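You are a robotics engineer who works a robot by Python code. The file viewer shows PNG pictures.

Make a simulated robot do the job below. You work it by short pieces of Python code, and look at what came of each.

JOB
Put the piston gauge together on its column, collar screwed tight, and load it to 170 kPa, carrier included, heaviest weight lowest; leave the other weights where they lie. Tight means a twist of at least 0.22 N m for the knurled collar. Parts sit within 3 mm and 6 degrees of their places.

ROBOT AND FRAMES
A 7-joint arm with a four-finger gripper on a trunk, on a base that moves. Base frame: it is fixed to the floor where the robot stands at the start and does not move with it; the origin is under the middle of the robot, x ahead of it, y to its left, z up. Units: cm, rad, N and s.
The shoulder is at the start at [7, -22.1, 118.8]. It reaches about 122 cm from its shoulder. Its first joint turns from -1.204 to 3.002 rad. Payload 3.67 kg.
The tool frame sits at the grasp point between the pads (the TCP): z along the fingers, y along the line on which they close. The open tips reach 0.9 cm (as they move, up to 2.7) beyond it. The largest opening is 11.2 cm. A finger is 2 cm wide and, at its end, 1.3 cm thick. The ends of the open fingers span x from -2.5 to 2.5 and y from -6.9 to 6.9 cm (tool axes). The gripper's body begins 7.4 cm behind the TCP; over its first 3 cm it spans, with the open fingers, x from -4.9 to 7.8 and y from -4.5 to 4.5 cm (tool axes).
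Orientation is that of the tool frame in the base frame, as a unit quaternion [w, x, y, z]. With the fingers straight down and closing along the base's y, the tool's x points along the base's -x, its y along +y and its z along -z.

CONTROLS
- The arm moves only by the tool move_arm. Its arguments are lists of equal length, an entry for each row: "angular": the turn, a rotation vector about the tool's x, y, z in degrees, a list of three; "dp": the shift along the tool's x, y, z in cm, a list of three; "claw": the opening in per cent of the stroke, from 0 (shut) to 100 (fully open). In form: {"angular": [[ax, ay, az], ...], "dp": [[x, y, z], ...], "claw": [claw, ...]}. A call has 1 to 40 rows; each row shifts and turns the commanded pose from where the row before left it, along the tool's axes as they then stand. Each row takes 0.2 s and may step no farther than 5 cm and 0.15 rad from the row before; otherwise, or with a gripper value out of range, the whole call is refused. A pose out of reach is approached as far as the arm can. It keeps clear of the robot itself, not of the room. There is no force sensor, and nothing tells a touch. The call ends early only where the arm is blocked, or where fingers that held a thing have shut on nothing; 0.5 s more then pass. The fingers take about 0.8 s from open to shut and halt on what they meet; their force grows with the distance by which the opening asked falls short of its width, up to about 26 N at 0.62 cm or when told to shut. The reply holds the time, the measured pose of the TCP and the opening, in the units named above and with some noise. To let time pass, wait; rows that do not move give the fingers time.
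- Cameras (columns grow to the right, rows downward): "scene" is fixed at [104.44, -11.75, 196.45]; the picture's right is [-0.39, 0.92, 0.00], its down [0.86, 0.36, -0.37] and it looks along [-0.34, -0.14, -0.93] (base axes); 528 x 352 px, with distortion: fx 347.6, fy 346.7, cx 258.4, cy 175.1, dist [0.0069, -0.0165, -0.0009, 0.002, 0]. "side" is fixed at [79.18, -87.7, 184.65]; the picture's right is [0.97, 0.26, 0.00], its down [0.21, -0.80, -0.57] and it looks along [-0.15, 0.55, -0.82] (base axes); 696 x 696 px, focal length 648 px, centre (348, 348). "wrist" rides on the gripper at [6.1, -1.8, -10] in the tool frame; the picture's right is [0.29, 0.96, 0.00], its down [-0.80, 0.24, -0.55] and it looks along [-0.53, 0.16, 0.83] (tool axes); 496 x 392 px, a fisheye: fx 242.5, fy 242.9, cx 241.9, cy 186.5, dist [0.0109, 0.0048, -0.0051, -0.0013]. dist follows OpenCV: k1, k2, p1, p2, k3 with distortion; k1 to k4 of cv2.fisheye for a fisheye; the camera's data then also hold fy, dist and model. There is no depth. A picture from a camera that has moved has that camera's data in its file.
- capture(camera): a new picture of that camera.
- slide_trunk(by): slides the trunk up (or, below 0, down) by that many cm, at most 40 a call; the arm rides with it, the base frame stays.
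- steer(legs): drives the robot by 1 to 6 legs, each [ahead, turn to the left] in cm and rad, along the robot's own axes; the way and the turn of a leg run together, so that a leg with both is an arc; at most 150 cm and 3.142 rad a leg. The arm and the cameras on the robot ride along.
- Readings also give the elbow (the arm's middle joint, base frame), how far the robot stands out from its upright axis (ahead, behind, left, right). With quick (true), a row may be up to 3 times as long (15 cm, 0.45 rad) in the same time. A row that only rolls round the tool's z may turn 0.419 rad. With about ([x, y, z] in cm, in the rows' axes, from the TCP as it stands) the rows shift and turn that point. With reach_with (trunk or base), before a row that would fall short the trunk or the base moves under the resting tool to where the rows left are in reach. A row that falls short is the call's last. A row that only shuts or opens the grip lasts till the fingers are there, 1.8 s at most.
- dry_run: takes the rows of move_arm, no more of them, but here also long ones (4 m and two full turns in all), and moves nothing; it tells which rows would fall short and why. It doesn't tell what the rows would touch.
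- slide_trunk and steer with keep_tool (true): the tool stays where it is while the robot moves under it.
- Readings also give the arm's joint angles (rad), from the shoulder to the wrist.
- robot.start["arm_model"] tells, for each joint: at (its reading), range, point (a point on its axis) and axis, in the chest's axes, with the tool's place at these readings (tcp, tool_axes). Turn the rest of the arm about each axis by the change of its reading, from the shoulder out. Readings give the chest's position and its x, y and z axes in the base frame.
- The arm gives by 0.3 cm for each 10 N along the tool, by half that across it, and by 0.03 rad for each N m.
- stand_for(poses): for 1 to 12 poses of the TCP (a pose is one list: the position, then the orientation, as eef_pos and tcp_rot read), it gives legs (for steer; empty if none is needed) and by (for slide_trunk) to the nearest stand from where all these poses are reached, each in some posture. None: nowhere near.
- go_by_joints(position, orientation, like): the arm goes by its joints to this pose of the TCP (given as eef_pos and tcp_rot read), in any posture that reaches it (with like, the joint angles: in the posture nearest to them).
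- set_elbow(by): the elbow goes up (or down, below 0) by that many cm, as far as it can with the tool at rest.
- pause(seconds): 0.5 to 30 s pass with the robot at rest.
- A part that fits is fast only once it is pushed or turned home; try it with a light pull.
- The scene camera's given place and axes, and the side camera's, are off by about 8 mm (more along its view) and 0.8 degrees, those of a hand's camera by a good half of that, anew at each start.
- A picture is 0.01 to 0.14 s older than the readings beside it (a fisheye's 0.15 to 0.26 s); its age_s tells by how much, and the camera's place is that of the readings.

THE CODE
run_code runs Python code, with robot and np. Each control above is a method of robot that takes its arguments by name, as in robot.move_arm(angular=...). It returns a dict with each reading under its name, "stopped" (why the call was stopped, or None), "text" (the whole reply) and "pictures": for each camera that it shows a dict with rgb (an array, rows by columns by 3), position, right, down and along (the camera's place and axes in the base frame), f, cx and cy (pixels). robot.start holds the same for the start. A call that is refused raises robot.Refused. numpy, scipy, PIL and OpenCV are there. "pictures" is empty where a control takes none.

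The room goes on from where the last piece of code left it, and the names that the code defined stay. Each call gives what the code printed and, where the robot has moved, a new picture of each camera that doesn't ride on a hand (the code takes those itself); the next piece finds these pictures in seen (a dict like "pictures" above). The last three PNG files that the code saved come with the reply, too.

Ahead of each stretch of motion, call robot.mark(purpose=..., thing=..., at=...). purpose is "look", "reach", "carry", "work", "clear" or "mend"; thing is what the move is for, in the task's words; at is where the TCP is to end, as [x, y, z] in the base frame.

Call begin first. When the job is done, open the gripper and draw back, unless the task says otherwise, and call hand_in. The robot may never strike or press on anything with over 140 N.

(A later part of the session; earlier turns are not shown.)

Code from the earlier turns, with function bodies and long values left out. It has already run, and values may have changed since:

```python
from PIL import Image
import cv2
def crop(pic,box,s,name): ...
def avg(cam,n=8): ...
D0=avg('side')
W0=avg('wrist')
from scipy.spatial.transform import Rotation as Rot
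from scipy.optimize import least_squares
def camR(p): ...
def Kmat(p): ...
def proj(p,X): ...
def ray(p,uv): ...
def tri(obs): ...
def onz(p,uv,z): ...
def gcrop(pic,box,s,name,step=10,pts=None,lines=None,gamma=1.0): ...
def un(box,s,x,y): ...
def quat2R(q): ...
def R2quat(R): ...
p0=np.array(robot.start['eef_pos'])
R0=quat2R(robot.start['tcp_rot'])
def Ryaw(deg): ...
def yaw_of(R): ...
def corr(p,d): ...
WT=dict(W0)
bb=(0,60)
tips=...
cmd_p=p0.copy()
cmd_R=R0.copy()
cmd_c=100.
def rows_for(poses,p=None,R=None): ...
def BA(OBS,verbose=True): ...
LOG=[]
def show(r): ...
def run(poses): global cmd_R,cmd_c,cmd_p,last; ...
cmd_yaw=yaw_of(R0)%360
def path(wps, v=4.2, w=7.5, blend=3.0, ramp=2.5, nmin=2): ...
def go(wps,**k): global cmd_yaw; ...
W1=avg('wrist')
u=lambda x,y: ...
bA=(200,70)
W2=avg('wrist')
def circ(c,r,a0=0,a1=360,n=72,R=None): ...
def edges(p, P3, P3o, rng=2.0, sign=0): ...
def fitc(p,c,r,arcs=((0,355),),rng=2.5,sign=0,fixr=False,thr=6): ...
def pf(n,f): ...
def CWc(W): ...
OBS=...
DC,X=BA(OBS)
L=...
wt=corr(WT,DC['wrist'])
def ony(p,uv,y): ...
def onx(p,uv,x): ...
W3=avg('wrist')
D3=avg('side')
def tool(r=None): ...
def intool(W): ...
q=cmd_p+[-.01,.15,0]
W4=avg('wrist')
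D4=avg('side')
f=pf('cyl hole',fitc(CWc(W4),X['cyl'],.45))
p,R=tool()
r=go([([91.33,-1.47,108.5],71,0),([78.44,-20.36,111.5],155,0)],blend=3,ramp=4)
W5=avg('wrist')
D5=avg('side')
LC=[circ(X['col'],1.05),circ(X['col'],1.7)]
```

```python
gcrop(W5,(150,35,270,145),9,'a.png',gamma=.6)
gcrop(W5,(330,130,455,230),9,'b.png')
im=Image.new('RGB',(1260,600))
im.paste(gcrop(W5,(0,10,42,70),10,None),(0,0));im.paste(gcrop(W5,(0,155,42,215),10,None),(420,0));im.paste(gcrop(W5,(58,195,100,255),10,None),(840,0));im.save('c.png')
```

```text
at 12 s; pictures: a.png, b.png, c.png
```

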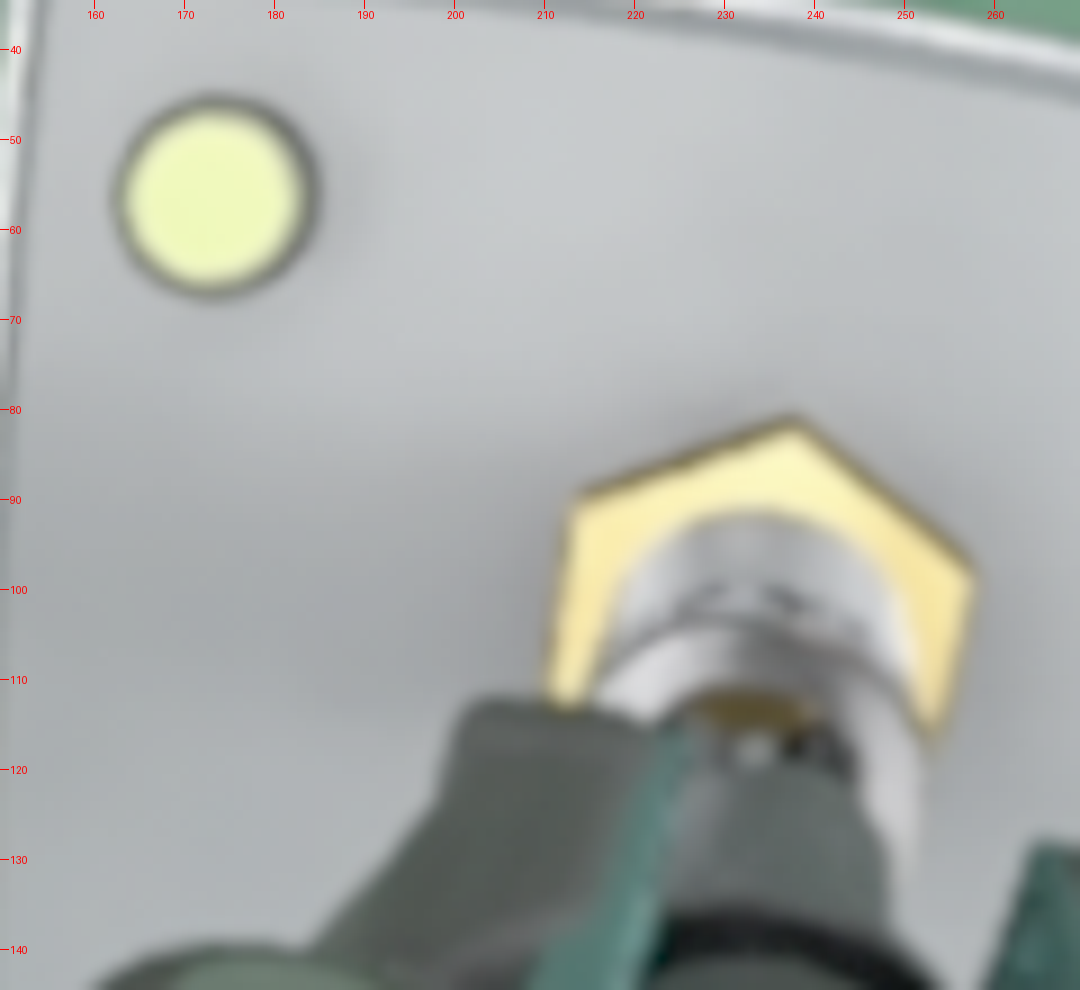

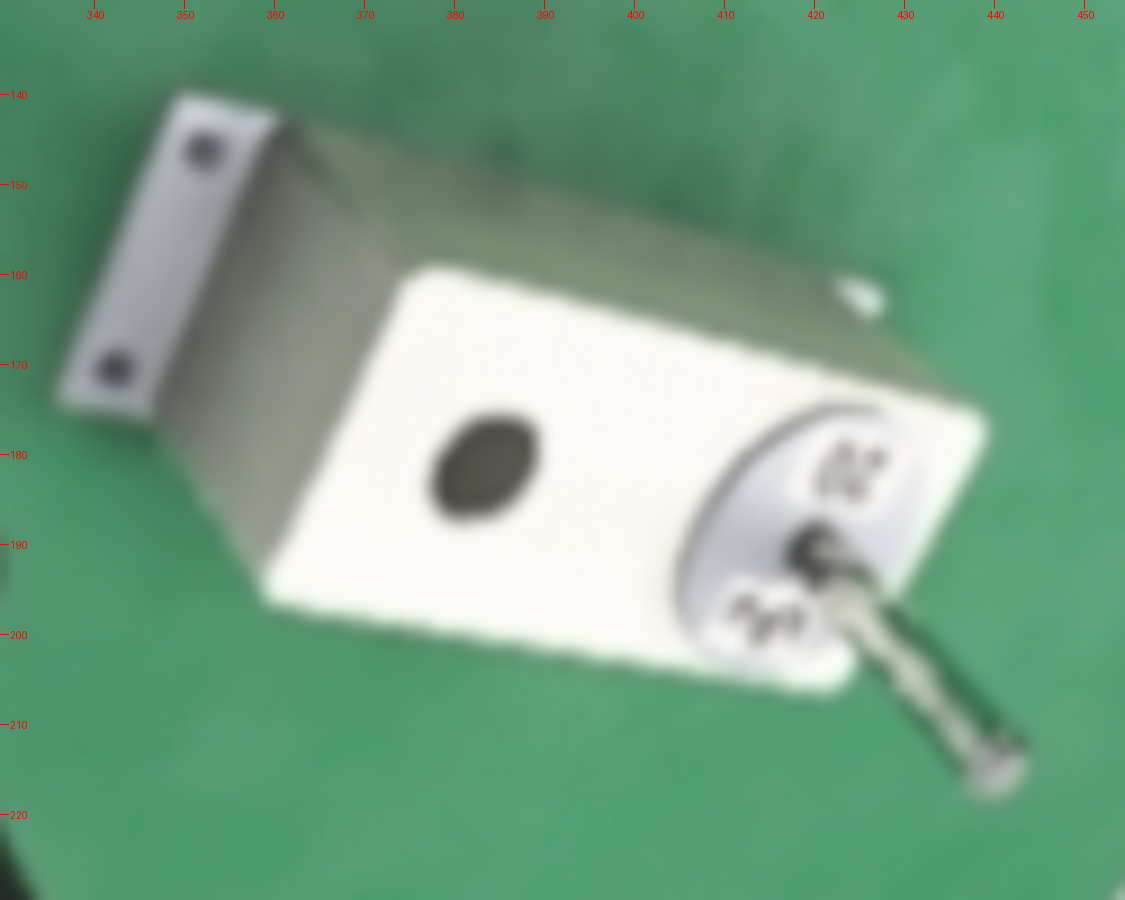

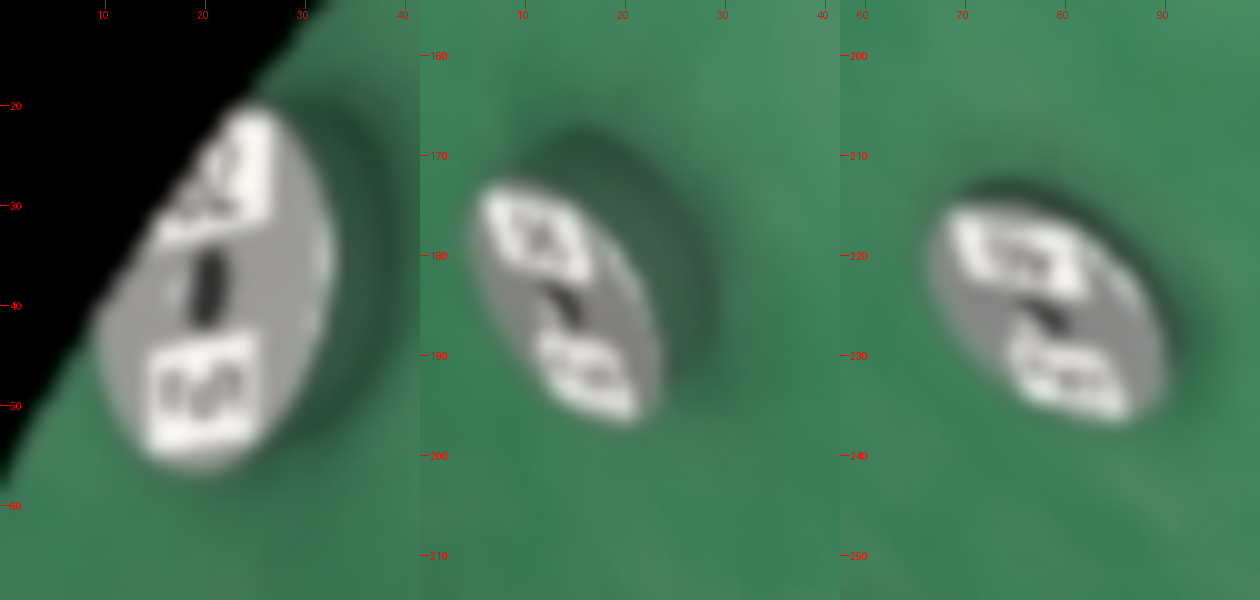

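```python
pairs=[(W0,robot.start)]+[(W,l[3]) for W,l in zip([W1,W2,W3,W4,W5],LOG)]
CW_p=np.mean([tool(r)[1].T@(W['position']-tool(r)[0]) for W,r in pairs],0)
CW_R=Rot.from_matrix([tool(r)[1].T@camR(W) for W,r in pairs]).mean().as_matrix()
print(CW_p,CW_R.T)
WT['position']=CW_p; WT['right'],WT['down'],WT['along']=CW_R.T
for W,l in zip([W1,W2,W3,W4,W5],LOG): W['cmd']=(l[0],l[1])
W0['cmd']=(p0,R0)
def toolW(W):
    R=camR(W)@CW_R.T;return W['position']-R@CW_p,R
def camAt(W,p,R,d):
    q=dict(W);q['position']=p+R@CW_p;q['right'],q['down'],q['along']=(R@CW_R).T;return corr(q,d)
b5=(150,35);b6=(330,130)
OBS+=[('lamp','wrist',W5,un(b5,9,212,199),.3),('h2','wrist',W5,un(b6,9,204,151),.3),('h3','wrist',W5,un(b6,9,116,370),.3),('stem','wrist',W5,un(b6,9,997,773),.5),
('w70','wrist',W5,np.array([20.4,38.4]),.4),('w90','wrist',W5,np.array([13.9,185.]),.4),('w40','wrist',W5,np.array([78.2,226.2]),.4),
('hxA','wrist',W5,un(b5,9,792,427),.6),('hxA','wrist',W1,un(bA,10,279,177),.6),
('hxB','wrist',W5,un(b5,9,973,576),.6),('hxB','wrist',W1,un(bA,10,559,155),.6),
('hxC','wrist',W5,un(b5,9,574,503),.6),('hxC','wrist',W1,un(bA,10,164,411),.6),
('h5','wrist',W3,un((150,80),6,371,904),.4),('h5','wrist',W4,un((150,80),6,367,905),.4)]
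f=fitc(CWc(W3),X['cyl'],.45);OBS.append(('cyl','wrist',W3,proj(CWc(W3),f[0])[0],.4))
def BA(OBS,verbose=True,x0=None):
    names=sorted({o[0] for o in OBS}); names=[n for n in names if sum(o[0]==n for o in OBS)>1]
    OB=[o for o in OBS if o[0] in names]
    X0=np.array([tri([(corr(o[2],DC[o[1]]),o[3]) for o in OB if o[0]==n])[0] for n in names])
    ci={'side':0,'scene':1,'wrist':2}
    G={}
    for o in OB:G.setdefault(id(o[2]),[]).append(o)
    wid=[k for k in G if G[k][0][1]=='wrist'];nw=len(wid);nx=len(names)*3
    TW={k:toolW(G[k][0][2]) for k in wid}
    def cams(x):
        d=x[:18].reshape(3,6);wd=x[26+nx:].reshape(-1,6);cache={};T={}
        for k,g in G.items():
            if k in wid:
                e=wd[wid.index(k)];T[k]=(TW[k][0]+e[:3],Rot.from_rotvec(e[3:]).as_matrix()@TW[k][1]);cache[k]=camAt(g[0][2],*T[k],d[2])
            else: cache[k]=corr(g[0][2],d[ci[g[0][1]]])
        return cache,T
    def res(x):
        d=x[:18].reshape(3,6);e=x[18:20];X=dict(zip(names,x[26:26+nx].reshape(-1,3)));r=[];cache,T=cams(x)
        for k,g in G.items(): r+=list(((proj(cache[k],[X[o[0]] for o in g])-[o[3] for o in g])/np.array([o[4] for o in g])[:,None]).ravel())
        w=corr(WT,d[2])
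        for (tx,ty),uv,s in tips: r+=list((proj(w,[tx,ty+np.sign(ty)*e[0],.9+e[1]])[0]-un(bb,3,*uv))/s)
        r+=list(e/.1);r+=list(x[20:26]/np.array([.2]*3+[.004]*3))
        r+=list((x[26+nx:].reshape(-1,6)/np.array([.08]*3+[.0035]*3)).ravel())
        for k in wid:
            cp,cR=G[k][0][2]['cmd'];r+=list((T[k][0]-cp-x[20:23])/.08)+list((Rot.from_matrix(T[k][1]@cR.T).as_rotvec()-x[23:26])/.003)
        for i,(sp,sr) in enumerate([(.8,.012),(.8,.012),(.4,.007)]): r+=list(d[i,:3]/sp)+list(d[i,3:]/sr)
        for a,b,s in [('h0','h1',.02),('h2','h3',.02),('h1','h2',.1),('tc1','tc2',.1),('h4','h1',.02),('h5','h1',.02)]:
            if a in X and b in X: r.append((X[a][2]-X[b][2])/s)
        return np.array(r)
    s=least_squares(res,np.r_[DC['side'],DC['scene'],DC['wrist'],np.zeros(8),X0.ravel(),np.zeros(6*nw)],loss='soft_l1',f_scale=2,x_scale='jac')
    d=s.x[:18].reshape(3,6);X=dict(zip(names,s.x[26:26+nx].reshape(-1,3)))
    sd=np.sqrt(np.diag(np.linalg.inv(s.jac.T@s.jac)));cache,T=cams(s.x)
    for k in wid: G[k][0][2]['T']=T[k]
    if verbose:
        print('cost',s.cost);print(d.round(4),s.x[18:20],'cmd off',s.x[20:26].round(4));print('sd wrist',sd[12:18].round(4))
        for i,n in enumerate(names): print(n,X[n].round(2),sd[26+3*i:29+3*i].round(2),' '.join('%s(%.1f,%.1f)'%(o[1][:2],*(proj(cache[id(o[2])],X[n])[0]-o[3])) for o in OB if o[0]==n))
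        for k in wid:
            cp,cR=G[k][0][2]['cmd'];print(T[k][0].round(2),'-cmd',(T[k][0]-cp).round(2),np.degrees(Rot.from_matrix(T[k][1]@cR.T).as_rotvec()).round(2),'-read',(T[k][0]-TW[k][0]).round(2),np.degrees(Rot.from_matrix(T[k][1]@TW[k][1].T).as_rotvec()).round(2))
    return dict(zip(ci,d)),X
DC,X=BA(OBS)
def CWc(W): return camAt(W,*W.get('T',toolW(W)),DC['wrist'])
```

```text
[ 6.11972677 -1.85287089 -9.96490149] [[ 0.28814975  0.95758507 -0.00074286]
 [-0.79740326  0.23951929 -0.55387594]
 [-0.5302054   0.16019157  0.83259888]]
cost 32.792993030480716
[[-0.0878  0.4657  0.2977 -0.0092  0.001  -0.0016]
 [ 0.1007 -0.4992  0.4741  0.0059  0.0103  0.0017]
 [ 0.3932 -0.3611  0.6257 -0.0029  0.0064  0.0093]] [ 0.02715478 -0.04963267] cmd off [ 0.0094  0.1388  0.0083 -0.002  -0.0002 -0.0005]
sd wrist [0.0574 0.0779 0.1507 0.0031 0.0027 0.0027]
col [ 78.53 -20.3  101.87] [0.07 0.08 0.17] si(-0.2,0.0) sc(0.1,0.1) wr(0.1,0.1)
collar [ 54.77 -56.3   91.53] [0.13 0.12 0.2 ] si(-0.0,0.0) sc(0.1,0.1) wr(-0.2,0.1) wr(-0.1,-0.0)
cyl [91.47 -1.48 97.67] [0.06 0.08 0.16] si(-0.1,0.1) sc(0.1,0.3) wr(0.1,0.0) wr(-0.1,0.0) wr(0.1,-0.0)
h1 [ 81.3  -32.35  90.23] [0.1  0.11 0.17] si(0.2,-0.0) sc(-0.2,-0.3) wr(0.4,-0.8)
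h2 [88.23 -4.48 90.22] [0.08 0.1  0.18] si(-0.1,0.0) sc(0.0,0.0) wr(-0.1,-0.1) wr(0.0,0.1)
h3 [92.21 -5.84 90.22] [0.08 0.1  0.18] si(-0.0,0.1) sc(-0.1,-0.1) wr(0.0,0.1) wr(0.1,-0.0)
h4 [75.71 -8.01 90.23] [0.12 0.11 0.18] wr(0.1,0.0) sc(0.2,-0.1)
h5 [ 88.2  -12.48  90.23] [0.07 0.1  0.18] wr(0.4,-0.1) sc(0.0,-0.3) wr(-0.2,-0.0) wr(-0.0,0.0)
hxA [ 76.17 -19.59  96.37] [0.1  0.1  0.58] wr(-0.1,0.2) wr(-0.1,-0.2)
hxB [ 78.13 -17.85  96.5 ] [0.14 0.08 0.6 ] wr(-0.0,0.0) wr(-0.0,-0.0)
hxC [ 76.61 -22.12  96.35] [0.11 0.14 0.58] wr(-0.1,0.3) wr(-0.1,-0.3)
lamp [ 72.33 -25.41  95.99] [0.08 0.08 0.19] si(-0.4,-0.1) sc(-0.3,-0.1) wr(0.1,0.1)
pipe [ 92.89 -18.93  90.31] [0.12 0.14 0.24] si(0.1,-0.2) sc(-0.2,-0.1) wr(-0.3,-0.5) wr(0.4,0.3)
stem [ 94.03   5.6  101.96] [0.08 0.09 0.19] wr(-0.1,-0.0) si(0.3,-0.0) wr(-0.1,0.1)
tc1 [ 40.23 -70.09  89.07] [0.23 0.19 0.42] si(0.1,-0.1) sc(0.1,0.3) wr(-0.6,-0.5)
tc2 [79.74 43.1  89.07] [0.27 0.51 0.42] si(-0.3,-0.3) sc(-0.3,0.3)
w120 [103.55 -35.35  92.95] [0.1  0.13 0.26] si(0.0,0.0) sc(0.0,-0.0)
w40 [ 96.12 -55.5   90.8 ] [0.11 0.12 0.22] si(-0.0,0.0) sc(-0.0,-0.1) wr(-0.0,0.3) wr(0.2,-0.1) wr(-0.1,-0.1)
w60 [ 64.57 -71.88  91.24] [0.15 0.14 0.23] si(-0.0,-0.1) sc(-0.1,0.1) wr(-0.1,-0.5) wr(0.3,0.3)
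w70 [ 60.68 -49.16  91.57] [0.12 0.11 0.18] si(0.2,0.1) sc(0.2,0.1) wr(-0.2,-0.0) wr(0.1,0.4) wr(-0.1,-0.6)
w90 [ 83.46 -66.16  91.97] [0.13 0.13 0.22] si(0.1,0.1) sc(-0.1,0.1) wr(0.1,0.5) wr(-0.4,-0.2) wr(0.0,-0.1)
[ 42.27 -59.18 116.94] -cmd [-0.03  0.11  0.01] [-0.12  0.02  0.07] -read [ 0.02  0.01 -0.  ] [-0.13 -0.01 -0.03]
[ 78.07 -20.85 110.02] -cmd [0.07 0.15 0.02] [-0.13  0.    0.43] -read [-0.06 -0.02  0.01] [-0.11  0.1   0.01]
[ 91.12  -1.57 103.44] -cmd [-0.08  0.08 -0.06] [-0.22 -0.11  0.03] -read [0.03 0.03 0.03] [ 0.12 -0.04  0.25]
[ 78.47 -20.18 111.52] -cmd [0.03 0.18 0.02] [ 0.13 -0.09 -0.56] -read [0.06 0.01 0.01] [ 0.03 -0.   -0.65]
[91.36 -1.4  99.07] -cmd [0.   0.2  0.02] [-0.14  0.08 -0.12] -read [ 0.01 -0.03 -0.02] [ 0.04 -0.05  0.01]
[91.41 -1.32 99.09] -cmd [0.06 0.13 0.04] [-0.22  0.01 -0.1 ] -read [-0.06 -0.01 -0.02] [ 0.13 -0.02  0.1 ]
at 12 s; pictures: none, as the robot has not moved
```

```python
w=CWc(W5);d5=corr(D5,DC['side']);Dc=corr(D0,DC['side'])
zc=X['col'][2]
pf('W1 out',fitc(CWc(W1),X['col'],1.68,arcs=((130,330),),sign=-1));pf('W1 in',fitc(CWc(W1),X['col'],1.05,sign=1))
pf('W1 base',fitc(CWc(W1),np.r_[X['col'][:2],96.4],1.68,arcs=((70,200),)))
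pf('D0 out',fitc(Dc,X['col'],1.68,sign=-1));pf('D0 in',fitc(Dc,X['col'],1.05,sign=1))
pf('D0 base',fitc(Dc,np.r_[X['col'][:2],96.4],1.68,arcs=((195,345),)))
pf('W5 base',fitc(w,np.r_[X['col'][:2],96.4],1.68,arcs=((100,240),)))
pf('W5 out',fitc(w,X['col'],1.68,arcs=((70,110),(185,220)),sign=-1,fixr=True))
pf('W5 in',fitc(w,X['col'],1.05,arcs=((90,205),),sign=1,fixr=True))
p,R=W5['T']
ztop=W4['T'][0][2]-X['cyl'][2];print('top in tool',ztop)
f=pf('cyl hole',fitc(w,p+R@[0,0,ztop],.48,sign=1,thr=2));print(R.T@(f[0]-p))
f2=pf('cyl top',fitc(w,f[0],1.1,arcs=((-60,10),),fixr=True,thr=2));print(R.T@(f2[0]-p))
for zz in (7.2,7.5,7.8):
    a=pf('low side %.1f'%zz,fitc(d5,p+R@[0,0,zz],.98,arcs=((185,355),),sign=1,rng=3))
    b=pf('low wrist',fitc(w,p+R@[0,0,zz],.98,arcs=((95,200),),fixr=True,thr=2))
ax=f[0]
LL=[circ(ax,1.1),circ(ax,.48),circ(ax-[0,0,2.1],1.45),circ(ax-[0,0,4],1.0),circ(ax-[0,0,6.1],1.0)]
LC=[circ(X['col'],1.05),circ(X['col'],1.68)]
gcrop(W5,(200,85,270,200),10,'a.png',gamma=.5,lines=[proj(w,l) for l in LL],pts=proj(w,np.vstack(LC)))
gcrop(D5,(430,260,480,315),18,'b.png',gamma=.7,lines=[proj(d5,l) for l in LL],pts=proj(d5,np.vstack(LC)))
```

```text
W1 out [ 78.495 -20.315 101.868] r 1.599 res 0.008 n 40
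W1 in [ 78.547 -20.271 101.868] r 1.077 res 0.015 n 65
W1 base [ 78.633 -20.397  96.4  ] r 1.714 res 0.009 n 26
D0 out [ 78.598 -20.326 101.868] r 1.647 res 0.018 n 71
D0 in [ 78.573 -20.32  101.868] r 1.035 res 0.022 n 71
D0 base [ 78.4   -20.376  96.4  ] r 1.970 res 0.063 n 28
W5 base [ 78.768 -20.44   96.4  ] r 1.797 res 0.011 n 28
W5 out [ 78.621 -20.479 101.868] r 1.680 res 0.024 n 14
W5 in [ 78.556 -20.352 101.868] r 1.050 res 0.033 n 21
top in tool 1.4237050186025328
cyl hole [ 78.468 -20.22  110.093] r 0.405 res 0.010 n 63
[-0.01105619 -0.03858231  1.4236055 ]
cyl top [ 78.516 -20.228 110.093] r 1.100 res 0.012 n 14
[-0.05733207 -0.02560818  1.42365778]
low side 7.2 [ 78.457 -20.339 104.316] r 0.977 res 0.016 n 32
low wrist [ 78.443 -20.117 104.316] r 0.980 res 0.015 n 18
low side 7.5 [ 78.455 -20.091 104.016] r 0.977 res 0.018 n 32
low wrist [ 78.533 -20.132 104.016] r 0.980 res 0.013 n 17
low side 7.8 [ 78.453 -19.835 103.716] r 0.983 res 0.018 n 32
low wrist [ 78.621 -20.147 103.716] r 0.980 res 0.013 n 17
at 12 s; pictures: a.png, b.png
```

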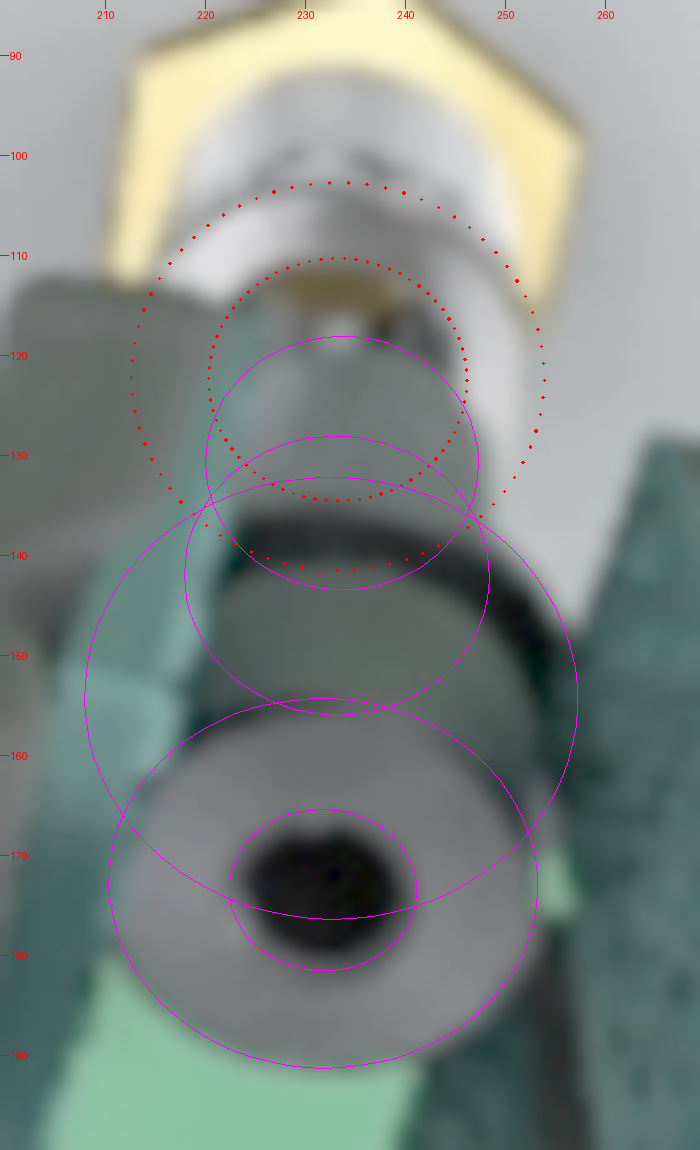

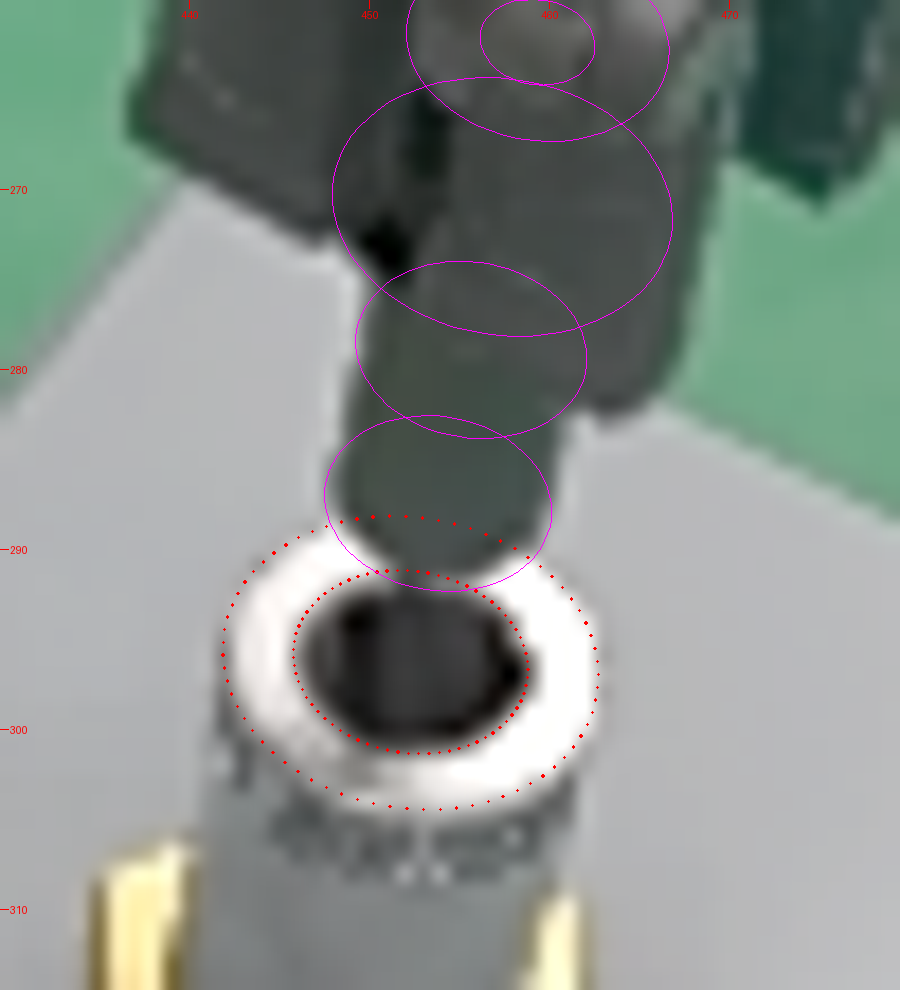

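```python
def snap(n=6):
    W=avg('wrist',n);W['cmd']=(cmd_p.copy(),cmd_R.copy());return W,corr(avg('side',n),DC['side'])
r=go([(cmd_p+[.12,-.17,-1.95],155,0)],v=1.5)
W6,d6=snap()
def poseguess(W,off=np.array([.01,.14,.01])):
    p,R=toolW(W);cp,cR=W['cmd'];W['T']=((p+cp+off)/2,Rot.from_matrix([R,cR]).mean().as_matrix());return W['T']
p,R=poseguess(W6);w=CWc(W6)
pf('base',fitc(w,np.r_[X['col'][:2],96.4],1.7,arcs=((100,240),)))
pf('out',fitc(w,X['col'],1.6,arcs=((70,110),(185,220)),sign=-1,fixr=True))
pf('lamp',fitc(w,X['lamp'],1.0,sign=-1));pf('lamp5',fitc(CWc(W5),X['lamp'],1.0,sign=-1))
a=pf('low side',fitc(d6,p+R@[0,0,7.37],.98,arcs=((185,355),),sign=1,rng=2))
b=pf('low wrist',fitc(w,p+R@[0,0,7.37],.98,arcs=((95,200),),fixr=True,thr=2))
LL=[circ(p+R@[0,0,7.37],.98)];LC=[circ(X['col'],1.05),circ(X['col'],1.6)]
gcrop(W6,(200,85,270,170),12,'a.png',gamma=.5)
gcrop(d6,(430,265,480,315),18,'b.png',gamma=.7)
```

```text
t 13.6 pos [78.47, -20.37, 109.55] cmd [ 78.56 -20.53 109.55] yaw 155.18 roterr [-0.05 -0.22  0.18] w 2.02 stop None
   q [2.512, 0.232, 0.269, 1.67, -0.429, -0.932, 0.789] chest [-0.03, -0.04, 118.6] elbow [39.87, -33.38, 157.47]
base [ 78.797 -20.201  96.4  ] r 1.705 res 0.009 n 28
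out [ 78.572 -20.186 101.868] r 1.600 res 0.003 n 9
lamp [ 72.421 -25.169  95.994] r 0.943 res 0.009 n 71
lamp5 [ 72.313 -25.408  95.994] r 0.950 res 0.009 n 71
low side [ 78.546 -20.639 102.248] r 1.056 res 0.017 n 30
low wrist [ 78.51  -20.272 102.248] r 0.980 res 0.008 n 21
at 14 s; pictures: scene, side, a.png, b.png
```

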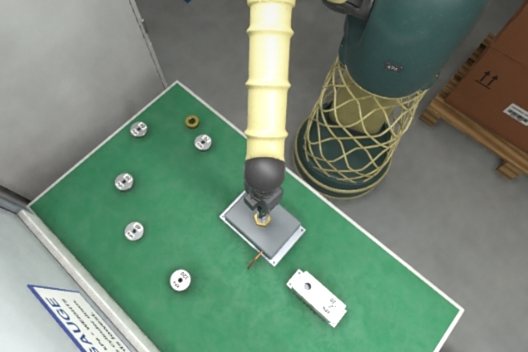

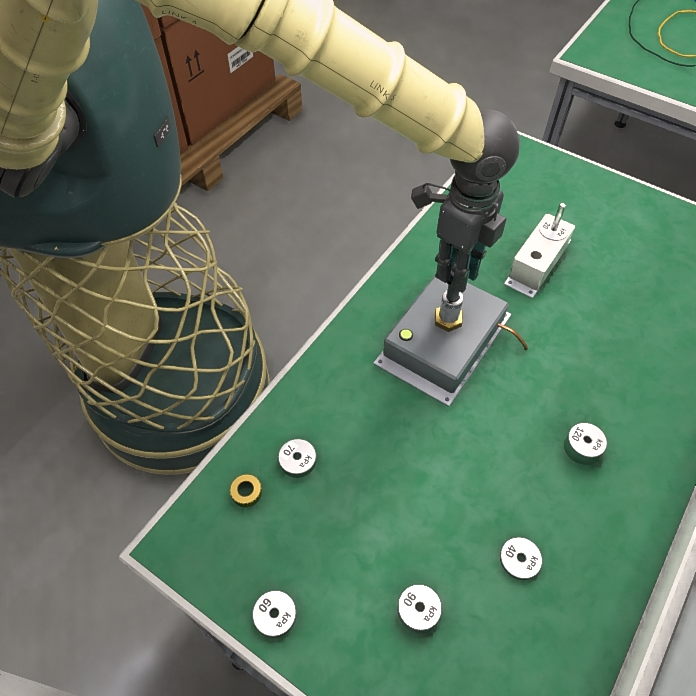

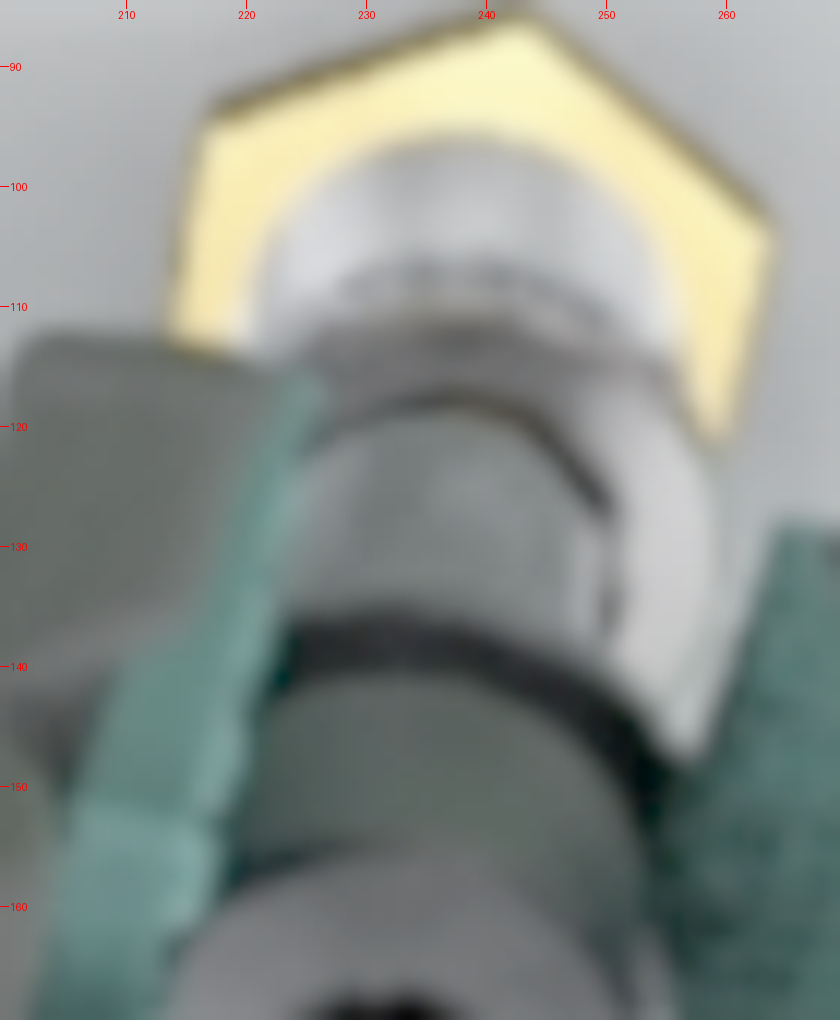

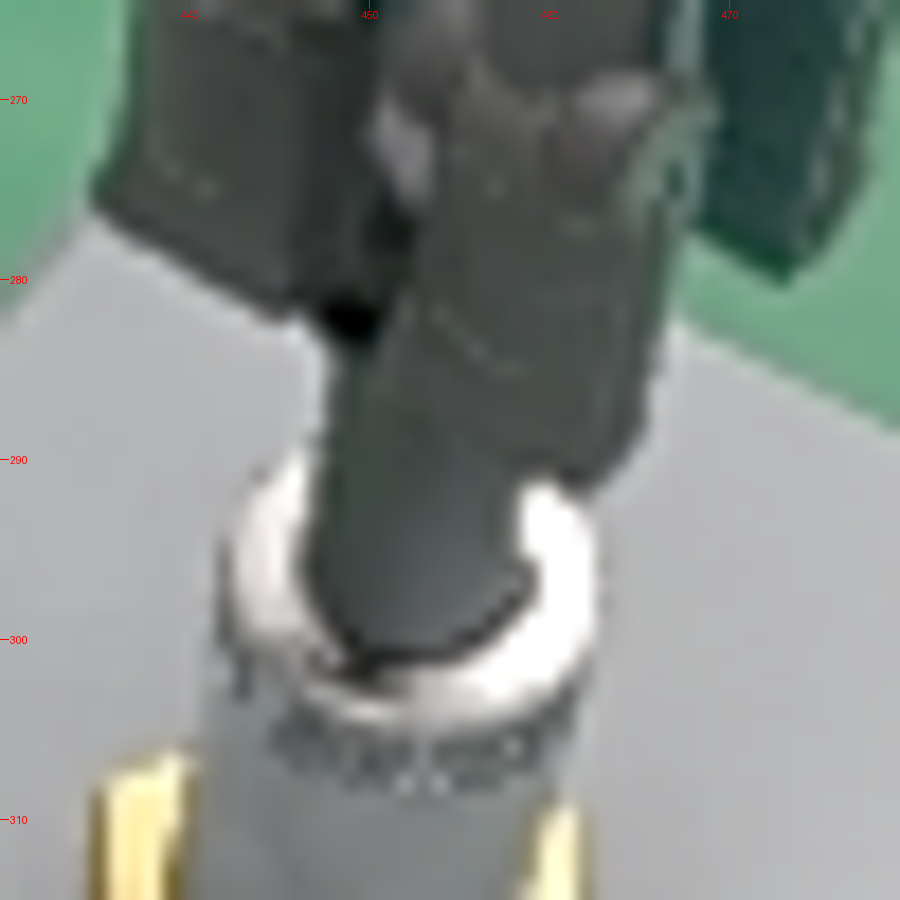

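```python
import time
W6b,d6b=snap()
print(W6b['age_s'],toolW(W6b)[0],toolW(W6)[0])
p,R=poseguess(W6b);w=CWc(W6b)
pf('base',fitc(w,np.r_[X['col'][:2],96.4],1.7,arcs=((100,240),)))
pf('out',fitc(w,X['col'],1.6,arcs=((70,110),(185,220)),sign=-1,fixr=True))
pf('in',fitc(w,X['col'],1.07,arcs=((70,200),),sign=1,fixr=True))
pf('lamp',fitc(w,X['lamp'],1.0,sign=-1))
b=pf('low wrist',fitc(w,p+R@[0,0,7.37],.98,arcs=((80,200),),fixr=True,thr=2,sign=-1))
def shift(a,b,box):
    A=cv2.cvtColor(a['rgb'],cv2.COLOR_RGB2GRAY).astype(np.float32);B=cv2.cvtColor(b['rgb'],cv2.COLOR_RGB2GRAY).astype(np.float32)
    s=8;T=cv2.resize(A[box[1]:box[3],box[0]:box[2]],None,fx=s,fy=s,interpolation=cv2.INTER_CUBIC);m=25
    I=cv2.resize(B[box[1]-m:box[3]+m,box[0]-m:box[2]+m],None,fx=s,fy=s,interpolation=cv2.INTER_CUBIC)
    M=cv2.matchTemplate(I,T,cv2.TM_CCOEFF_NORMED);_,v,_,l=cv2.minMaxLoc(M);return np.array(l)/s-m,v
print(shift(D5,d6b,(435,245,470,268)))
P5=W5['T'][0]+[-1,-2,0];print(proj(d5,P5+[.12,-.17,-1.95])-proj(d5,P5))
gcrop(W6b,(200,85,270,170),12,'a.png',gamma=.5)
```

```text
0.205 [ 78.40968612 -20.36146502 109.67570678] [ 78.40968612 -20.36146502 109.67570678]
base [ 78.788 -20.202  96.4  ] r 1.703 res 0.011 n 28
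out [ 78.564 -20.187 101.868] r 1.600 res 0.007 n 9
in [ 78.559 -20.179 101.868] r 1.070 res 0.008 n 26
lamp [ 72.419 -25.168  95.994] r 0.944 res 0.009 n 71
low wrist [ 78.51  -20.27  102.248] r 0.980 res 0.008 n 24
(array([-2.   ,  9.875]), 0.9605748057365417)
[[-1.15454266  9.61958674]]
at 14 s; pictures: a.png
```

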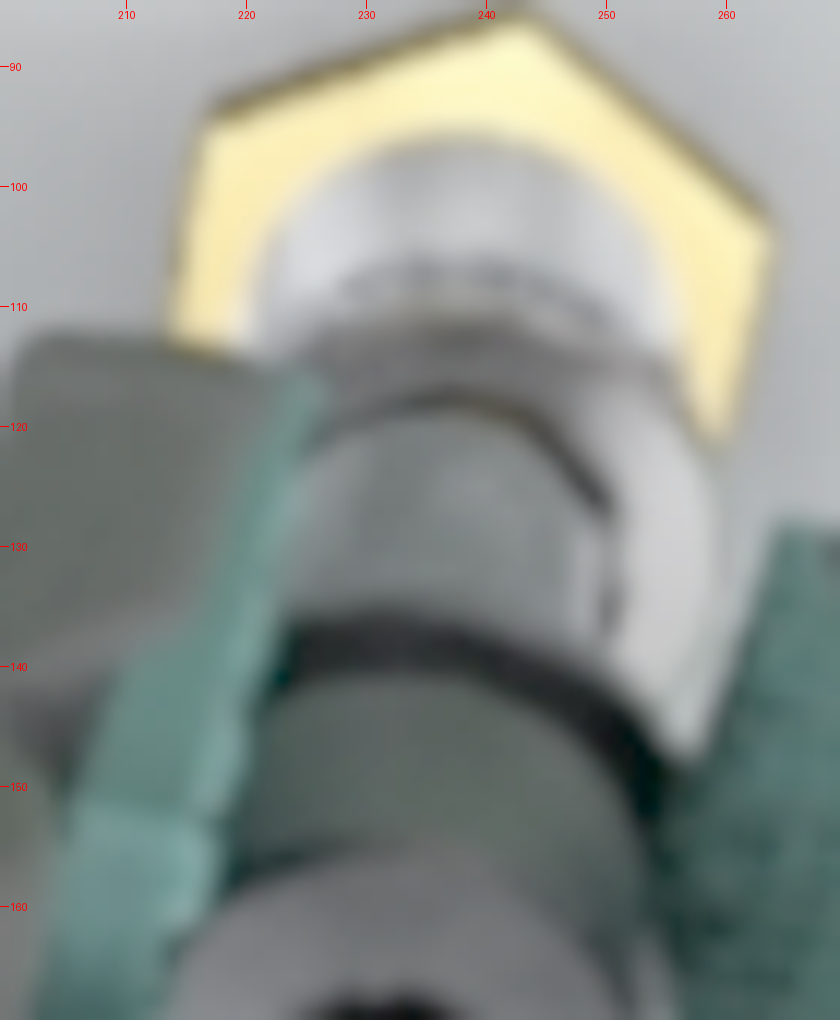

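```python
def rel(steps,c=None):
    ps=[];q=cmd_p.copy()
    for s in steps: q=q+np.array(s[:3],float);ps.append((q,cmd_R,s[3] if len(s)>3 else (cmd_c if c is None else c)))
    return run(ps)
r=rel([(.08,.09,-.05),(0,0,-.25),(0,0,-.35),(0,0,-.55)])
if r['eef_pos'][2]-cmd_p[2]<.25 and not r['stopped']:
    r=rel([(0,0,-.5),(0,0,-.8),(0,0,-.8),(0,0,-.55),(0,0,-.3),(0,0,-.15),(0,0,0)])
W7,d7=snap()
p,R=poseguess(W7);w=CWc(W7)
f=pf('cyl hole',fitc(w,p+R@[0,0,ztop],.45,sign=1,thr=2));print(R.T@(f[0]-p))
gcrop(W7,(170,85,300,215),8,'a.png',gamma=.6)
gcrop(d7,(420,255,490,335),12,'b.png',gamma=.7)
```

```text
t 14.9 pos [78.67, -20.19, 108.5] cmd [ 78.64 -20.44 108.35] yaw 155.04 roterr [-0.09  0.14  0.04] w 2.02 stop None
   q [2.491, 0.232, 0.276, 1.669, -0.443, -0.92, 0.801] chest [-0.03, -0.05, 118.67] elbow [40.5, -33.07, 156.89]
t 16.4 pos [78.48, -20.17, 105.49] cmd [ 78.64 -20.44 105.25] yaw 155.18 roterr [ 0.06 -0.25  0.18] w 2.02 stop None
   q [2.463, 0.225, 0.262, 1.688, -0.449, -0.862, 0.805] chest [0.04, 0.07, 118.72] elbow [41.79, -32.98, 156.12]
cyl hole [ 78.581 -20.257 103.937] r 0.400 res 0.011 n 62
[-0.01257304 -0.02476284  1.4236892 ]
at 16 s; pictures: scene, side, a.png, b.png
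```

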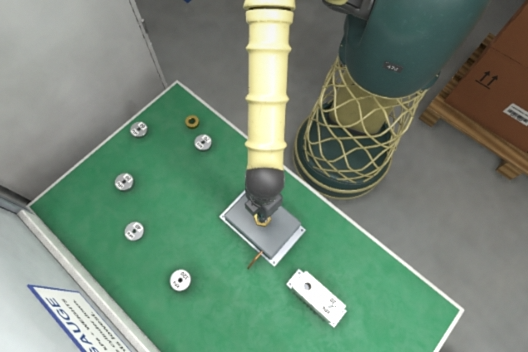

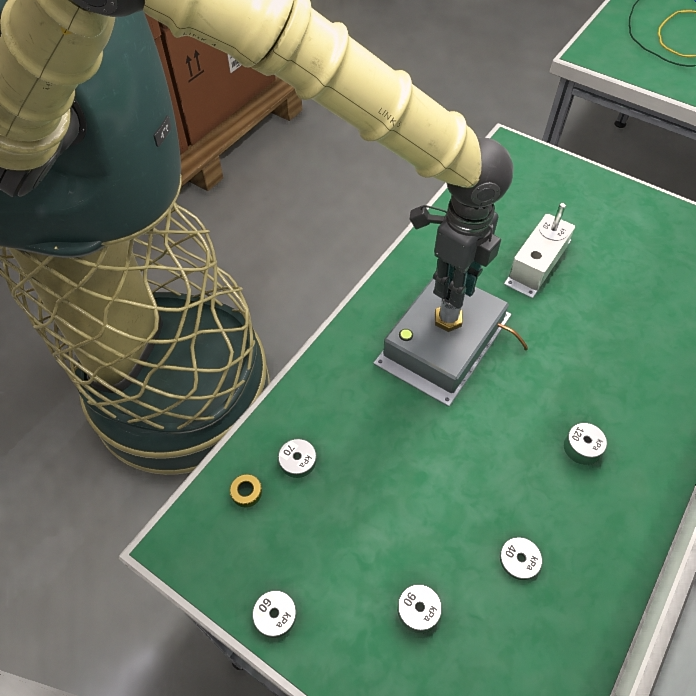

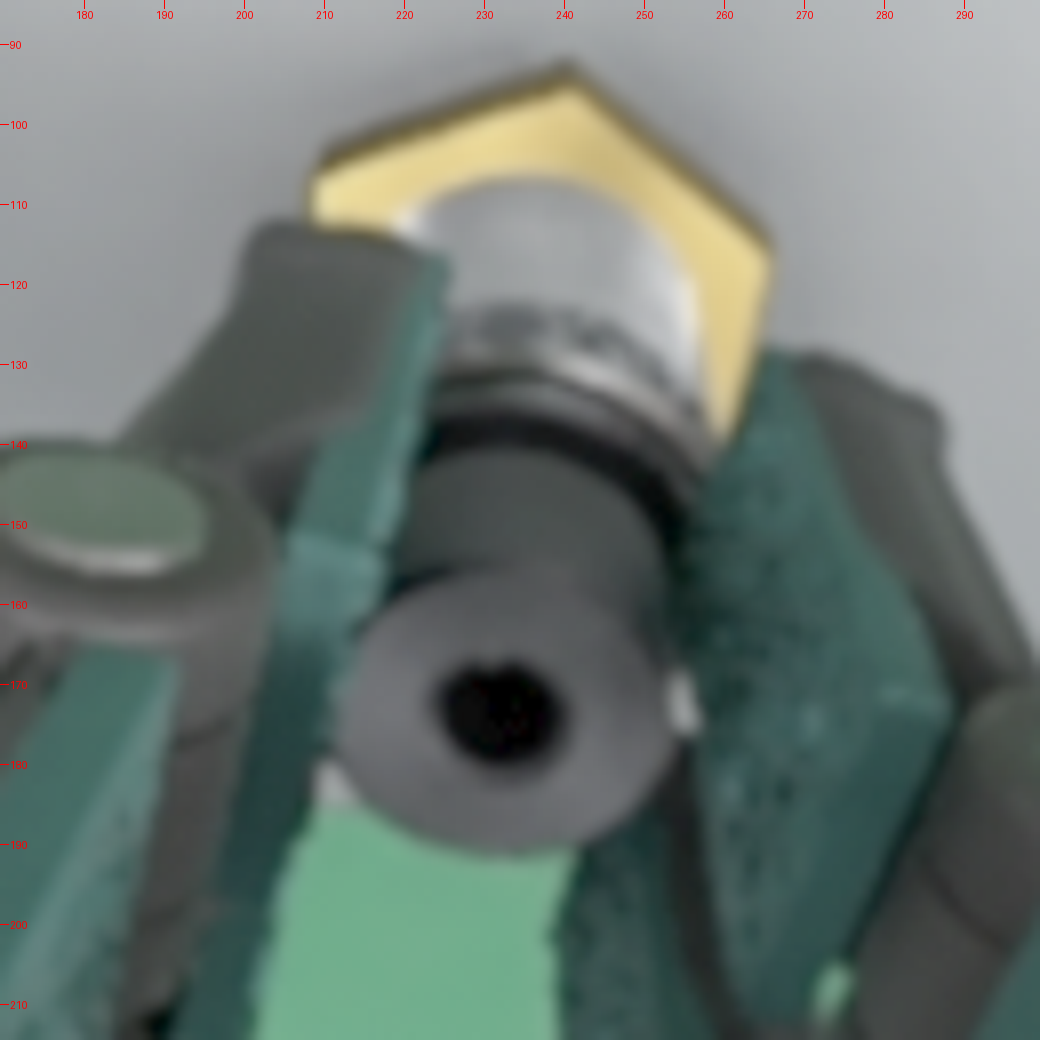

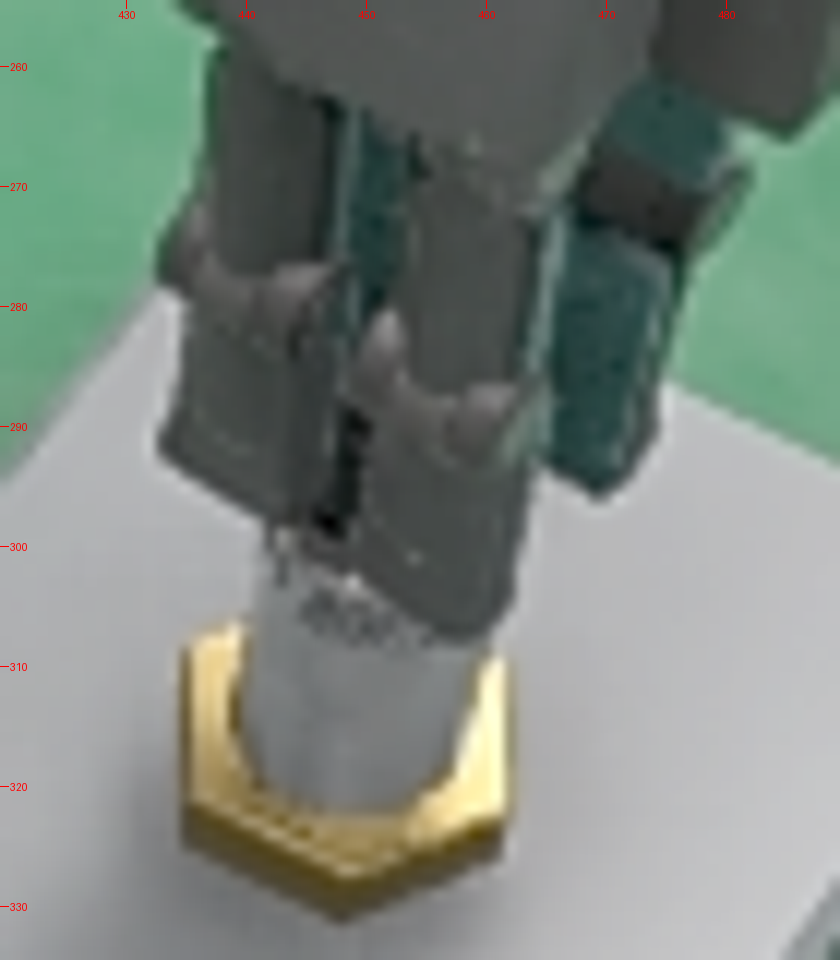

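```python
robot.mark(purpose='clear',thing='cylinder',at=[78.6,-20.3,110])
r=rel([(0,0,0,34)])
robot.mark(purpose='reach',thing='collar',at=[54.8,-56.3,92.7])
ps=path([(cmd_p+[0,0,5.5],155,40),([62,-45.5,106],215,60),([54.77,-56.45,97.5],240,62)],blend=4)
print(robot.dry_run(**rows_for(ps))['text'])
def go(wps,settle=1,**k):
    global cmd_yaw
    ps=path(wps,**k);ps+=[ps[-1]]*settle;r=run(ps);cmd_yaw=wps[-1][1];return r
r=go([(cmd_p+[0,0,5.5],155,40),([62,-45.5,106],215,60),([54.77,-56.45,97.5],240,62)],blend=4)
print(r['text'])
W8,d8=snap();p,R=poseguess(W8);w=CWc(W8)
gcrop(W8,(0,0,496,392),3,'a.png',step=20,pts=proj(w,list(X.values())))
c=np.r_[78.57,-20.32,zc]
gcrop(d8,(425,270,485,335),14,'b.png',gamma=.7,pts=proj(d8,np.vstack([circ(c+[0,0,2.1],1.1,n=24)])))
```

```text
t 17.2 pos [78.46, -20.34, 105.32] cmd [ 78.64 -20.44 105.25] yaw 155.18 roterr [0.02 0.11 0.18] w 3.78 stop None
   q [2.457, 0.223, 0.262, 1.684, -0.447, -0.869, 0.803] chest [0.03, 0.05, 118.71] elbow [41.98, -32.83, 156.1]
every row is in reach
t 21.0 pos [54.79, -56.39, 97.46] cmd [ 54.77 -56.45  97.5 ] yaw -120.00 roterr [-0.06  0.1   0.  ] w 6.97 stop None
   q [2.943, 0.935, -0.248, 2.04, -1.126, -0.923, -0.745] chest [0.12, -0.21, 118.79] elbow [16.3, -64.53, 147.73]
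time: 21.0
eef_pos: [54.79, -56.39, 97.46]
tcp_rot: [-0.001, -0.5, 0.866, 0.0]
width: 6.97
joint angles: [2.943, 0.935, -0.248, 2.04, -1.126, -0.923, -0.745]
elbow: [16.3, -64.53, 147.73]
joints allow a turn about the tool's z of: [5.585, -2.269]
trunk travel left (down, up): [-63.6, 20.4]
robot x, y, heading: [0.1, 0.18, -0.003]
stands out: [61.2, 28.0, 30.0, 73.8]
chest position: [0.12, -0.21, 118.79]
chest axes: [[1.0, -0.0002, -0.0003], [0.0002, 1.0, 0.0006], [0.0003, -0.0006, 1.0]]
at 21 s; pictures: scene, side, a.png, b.png
```

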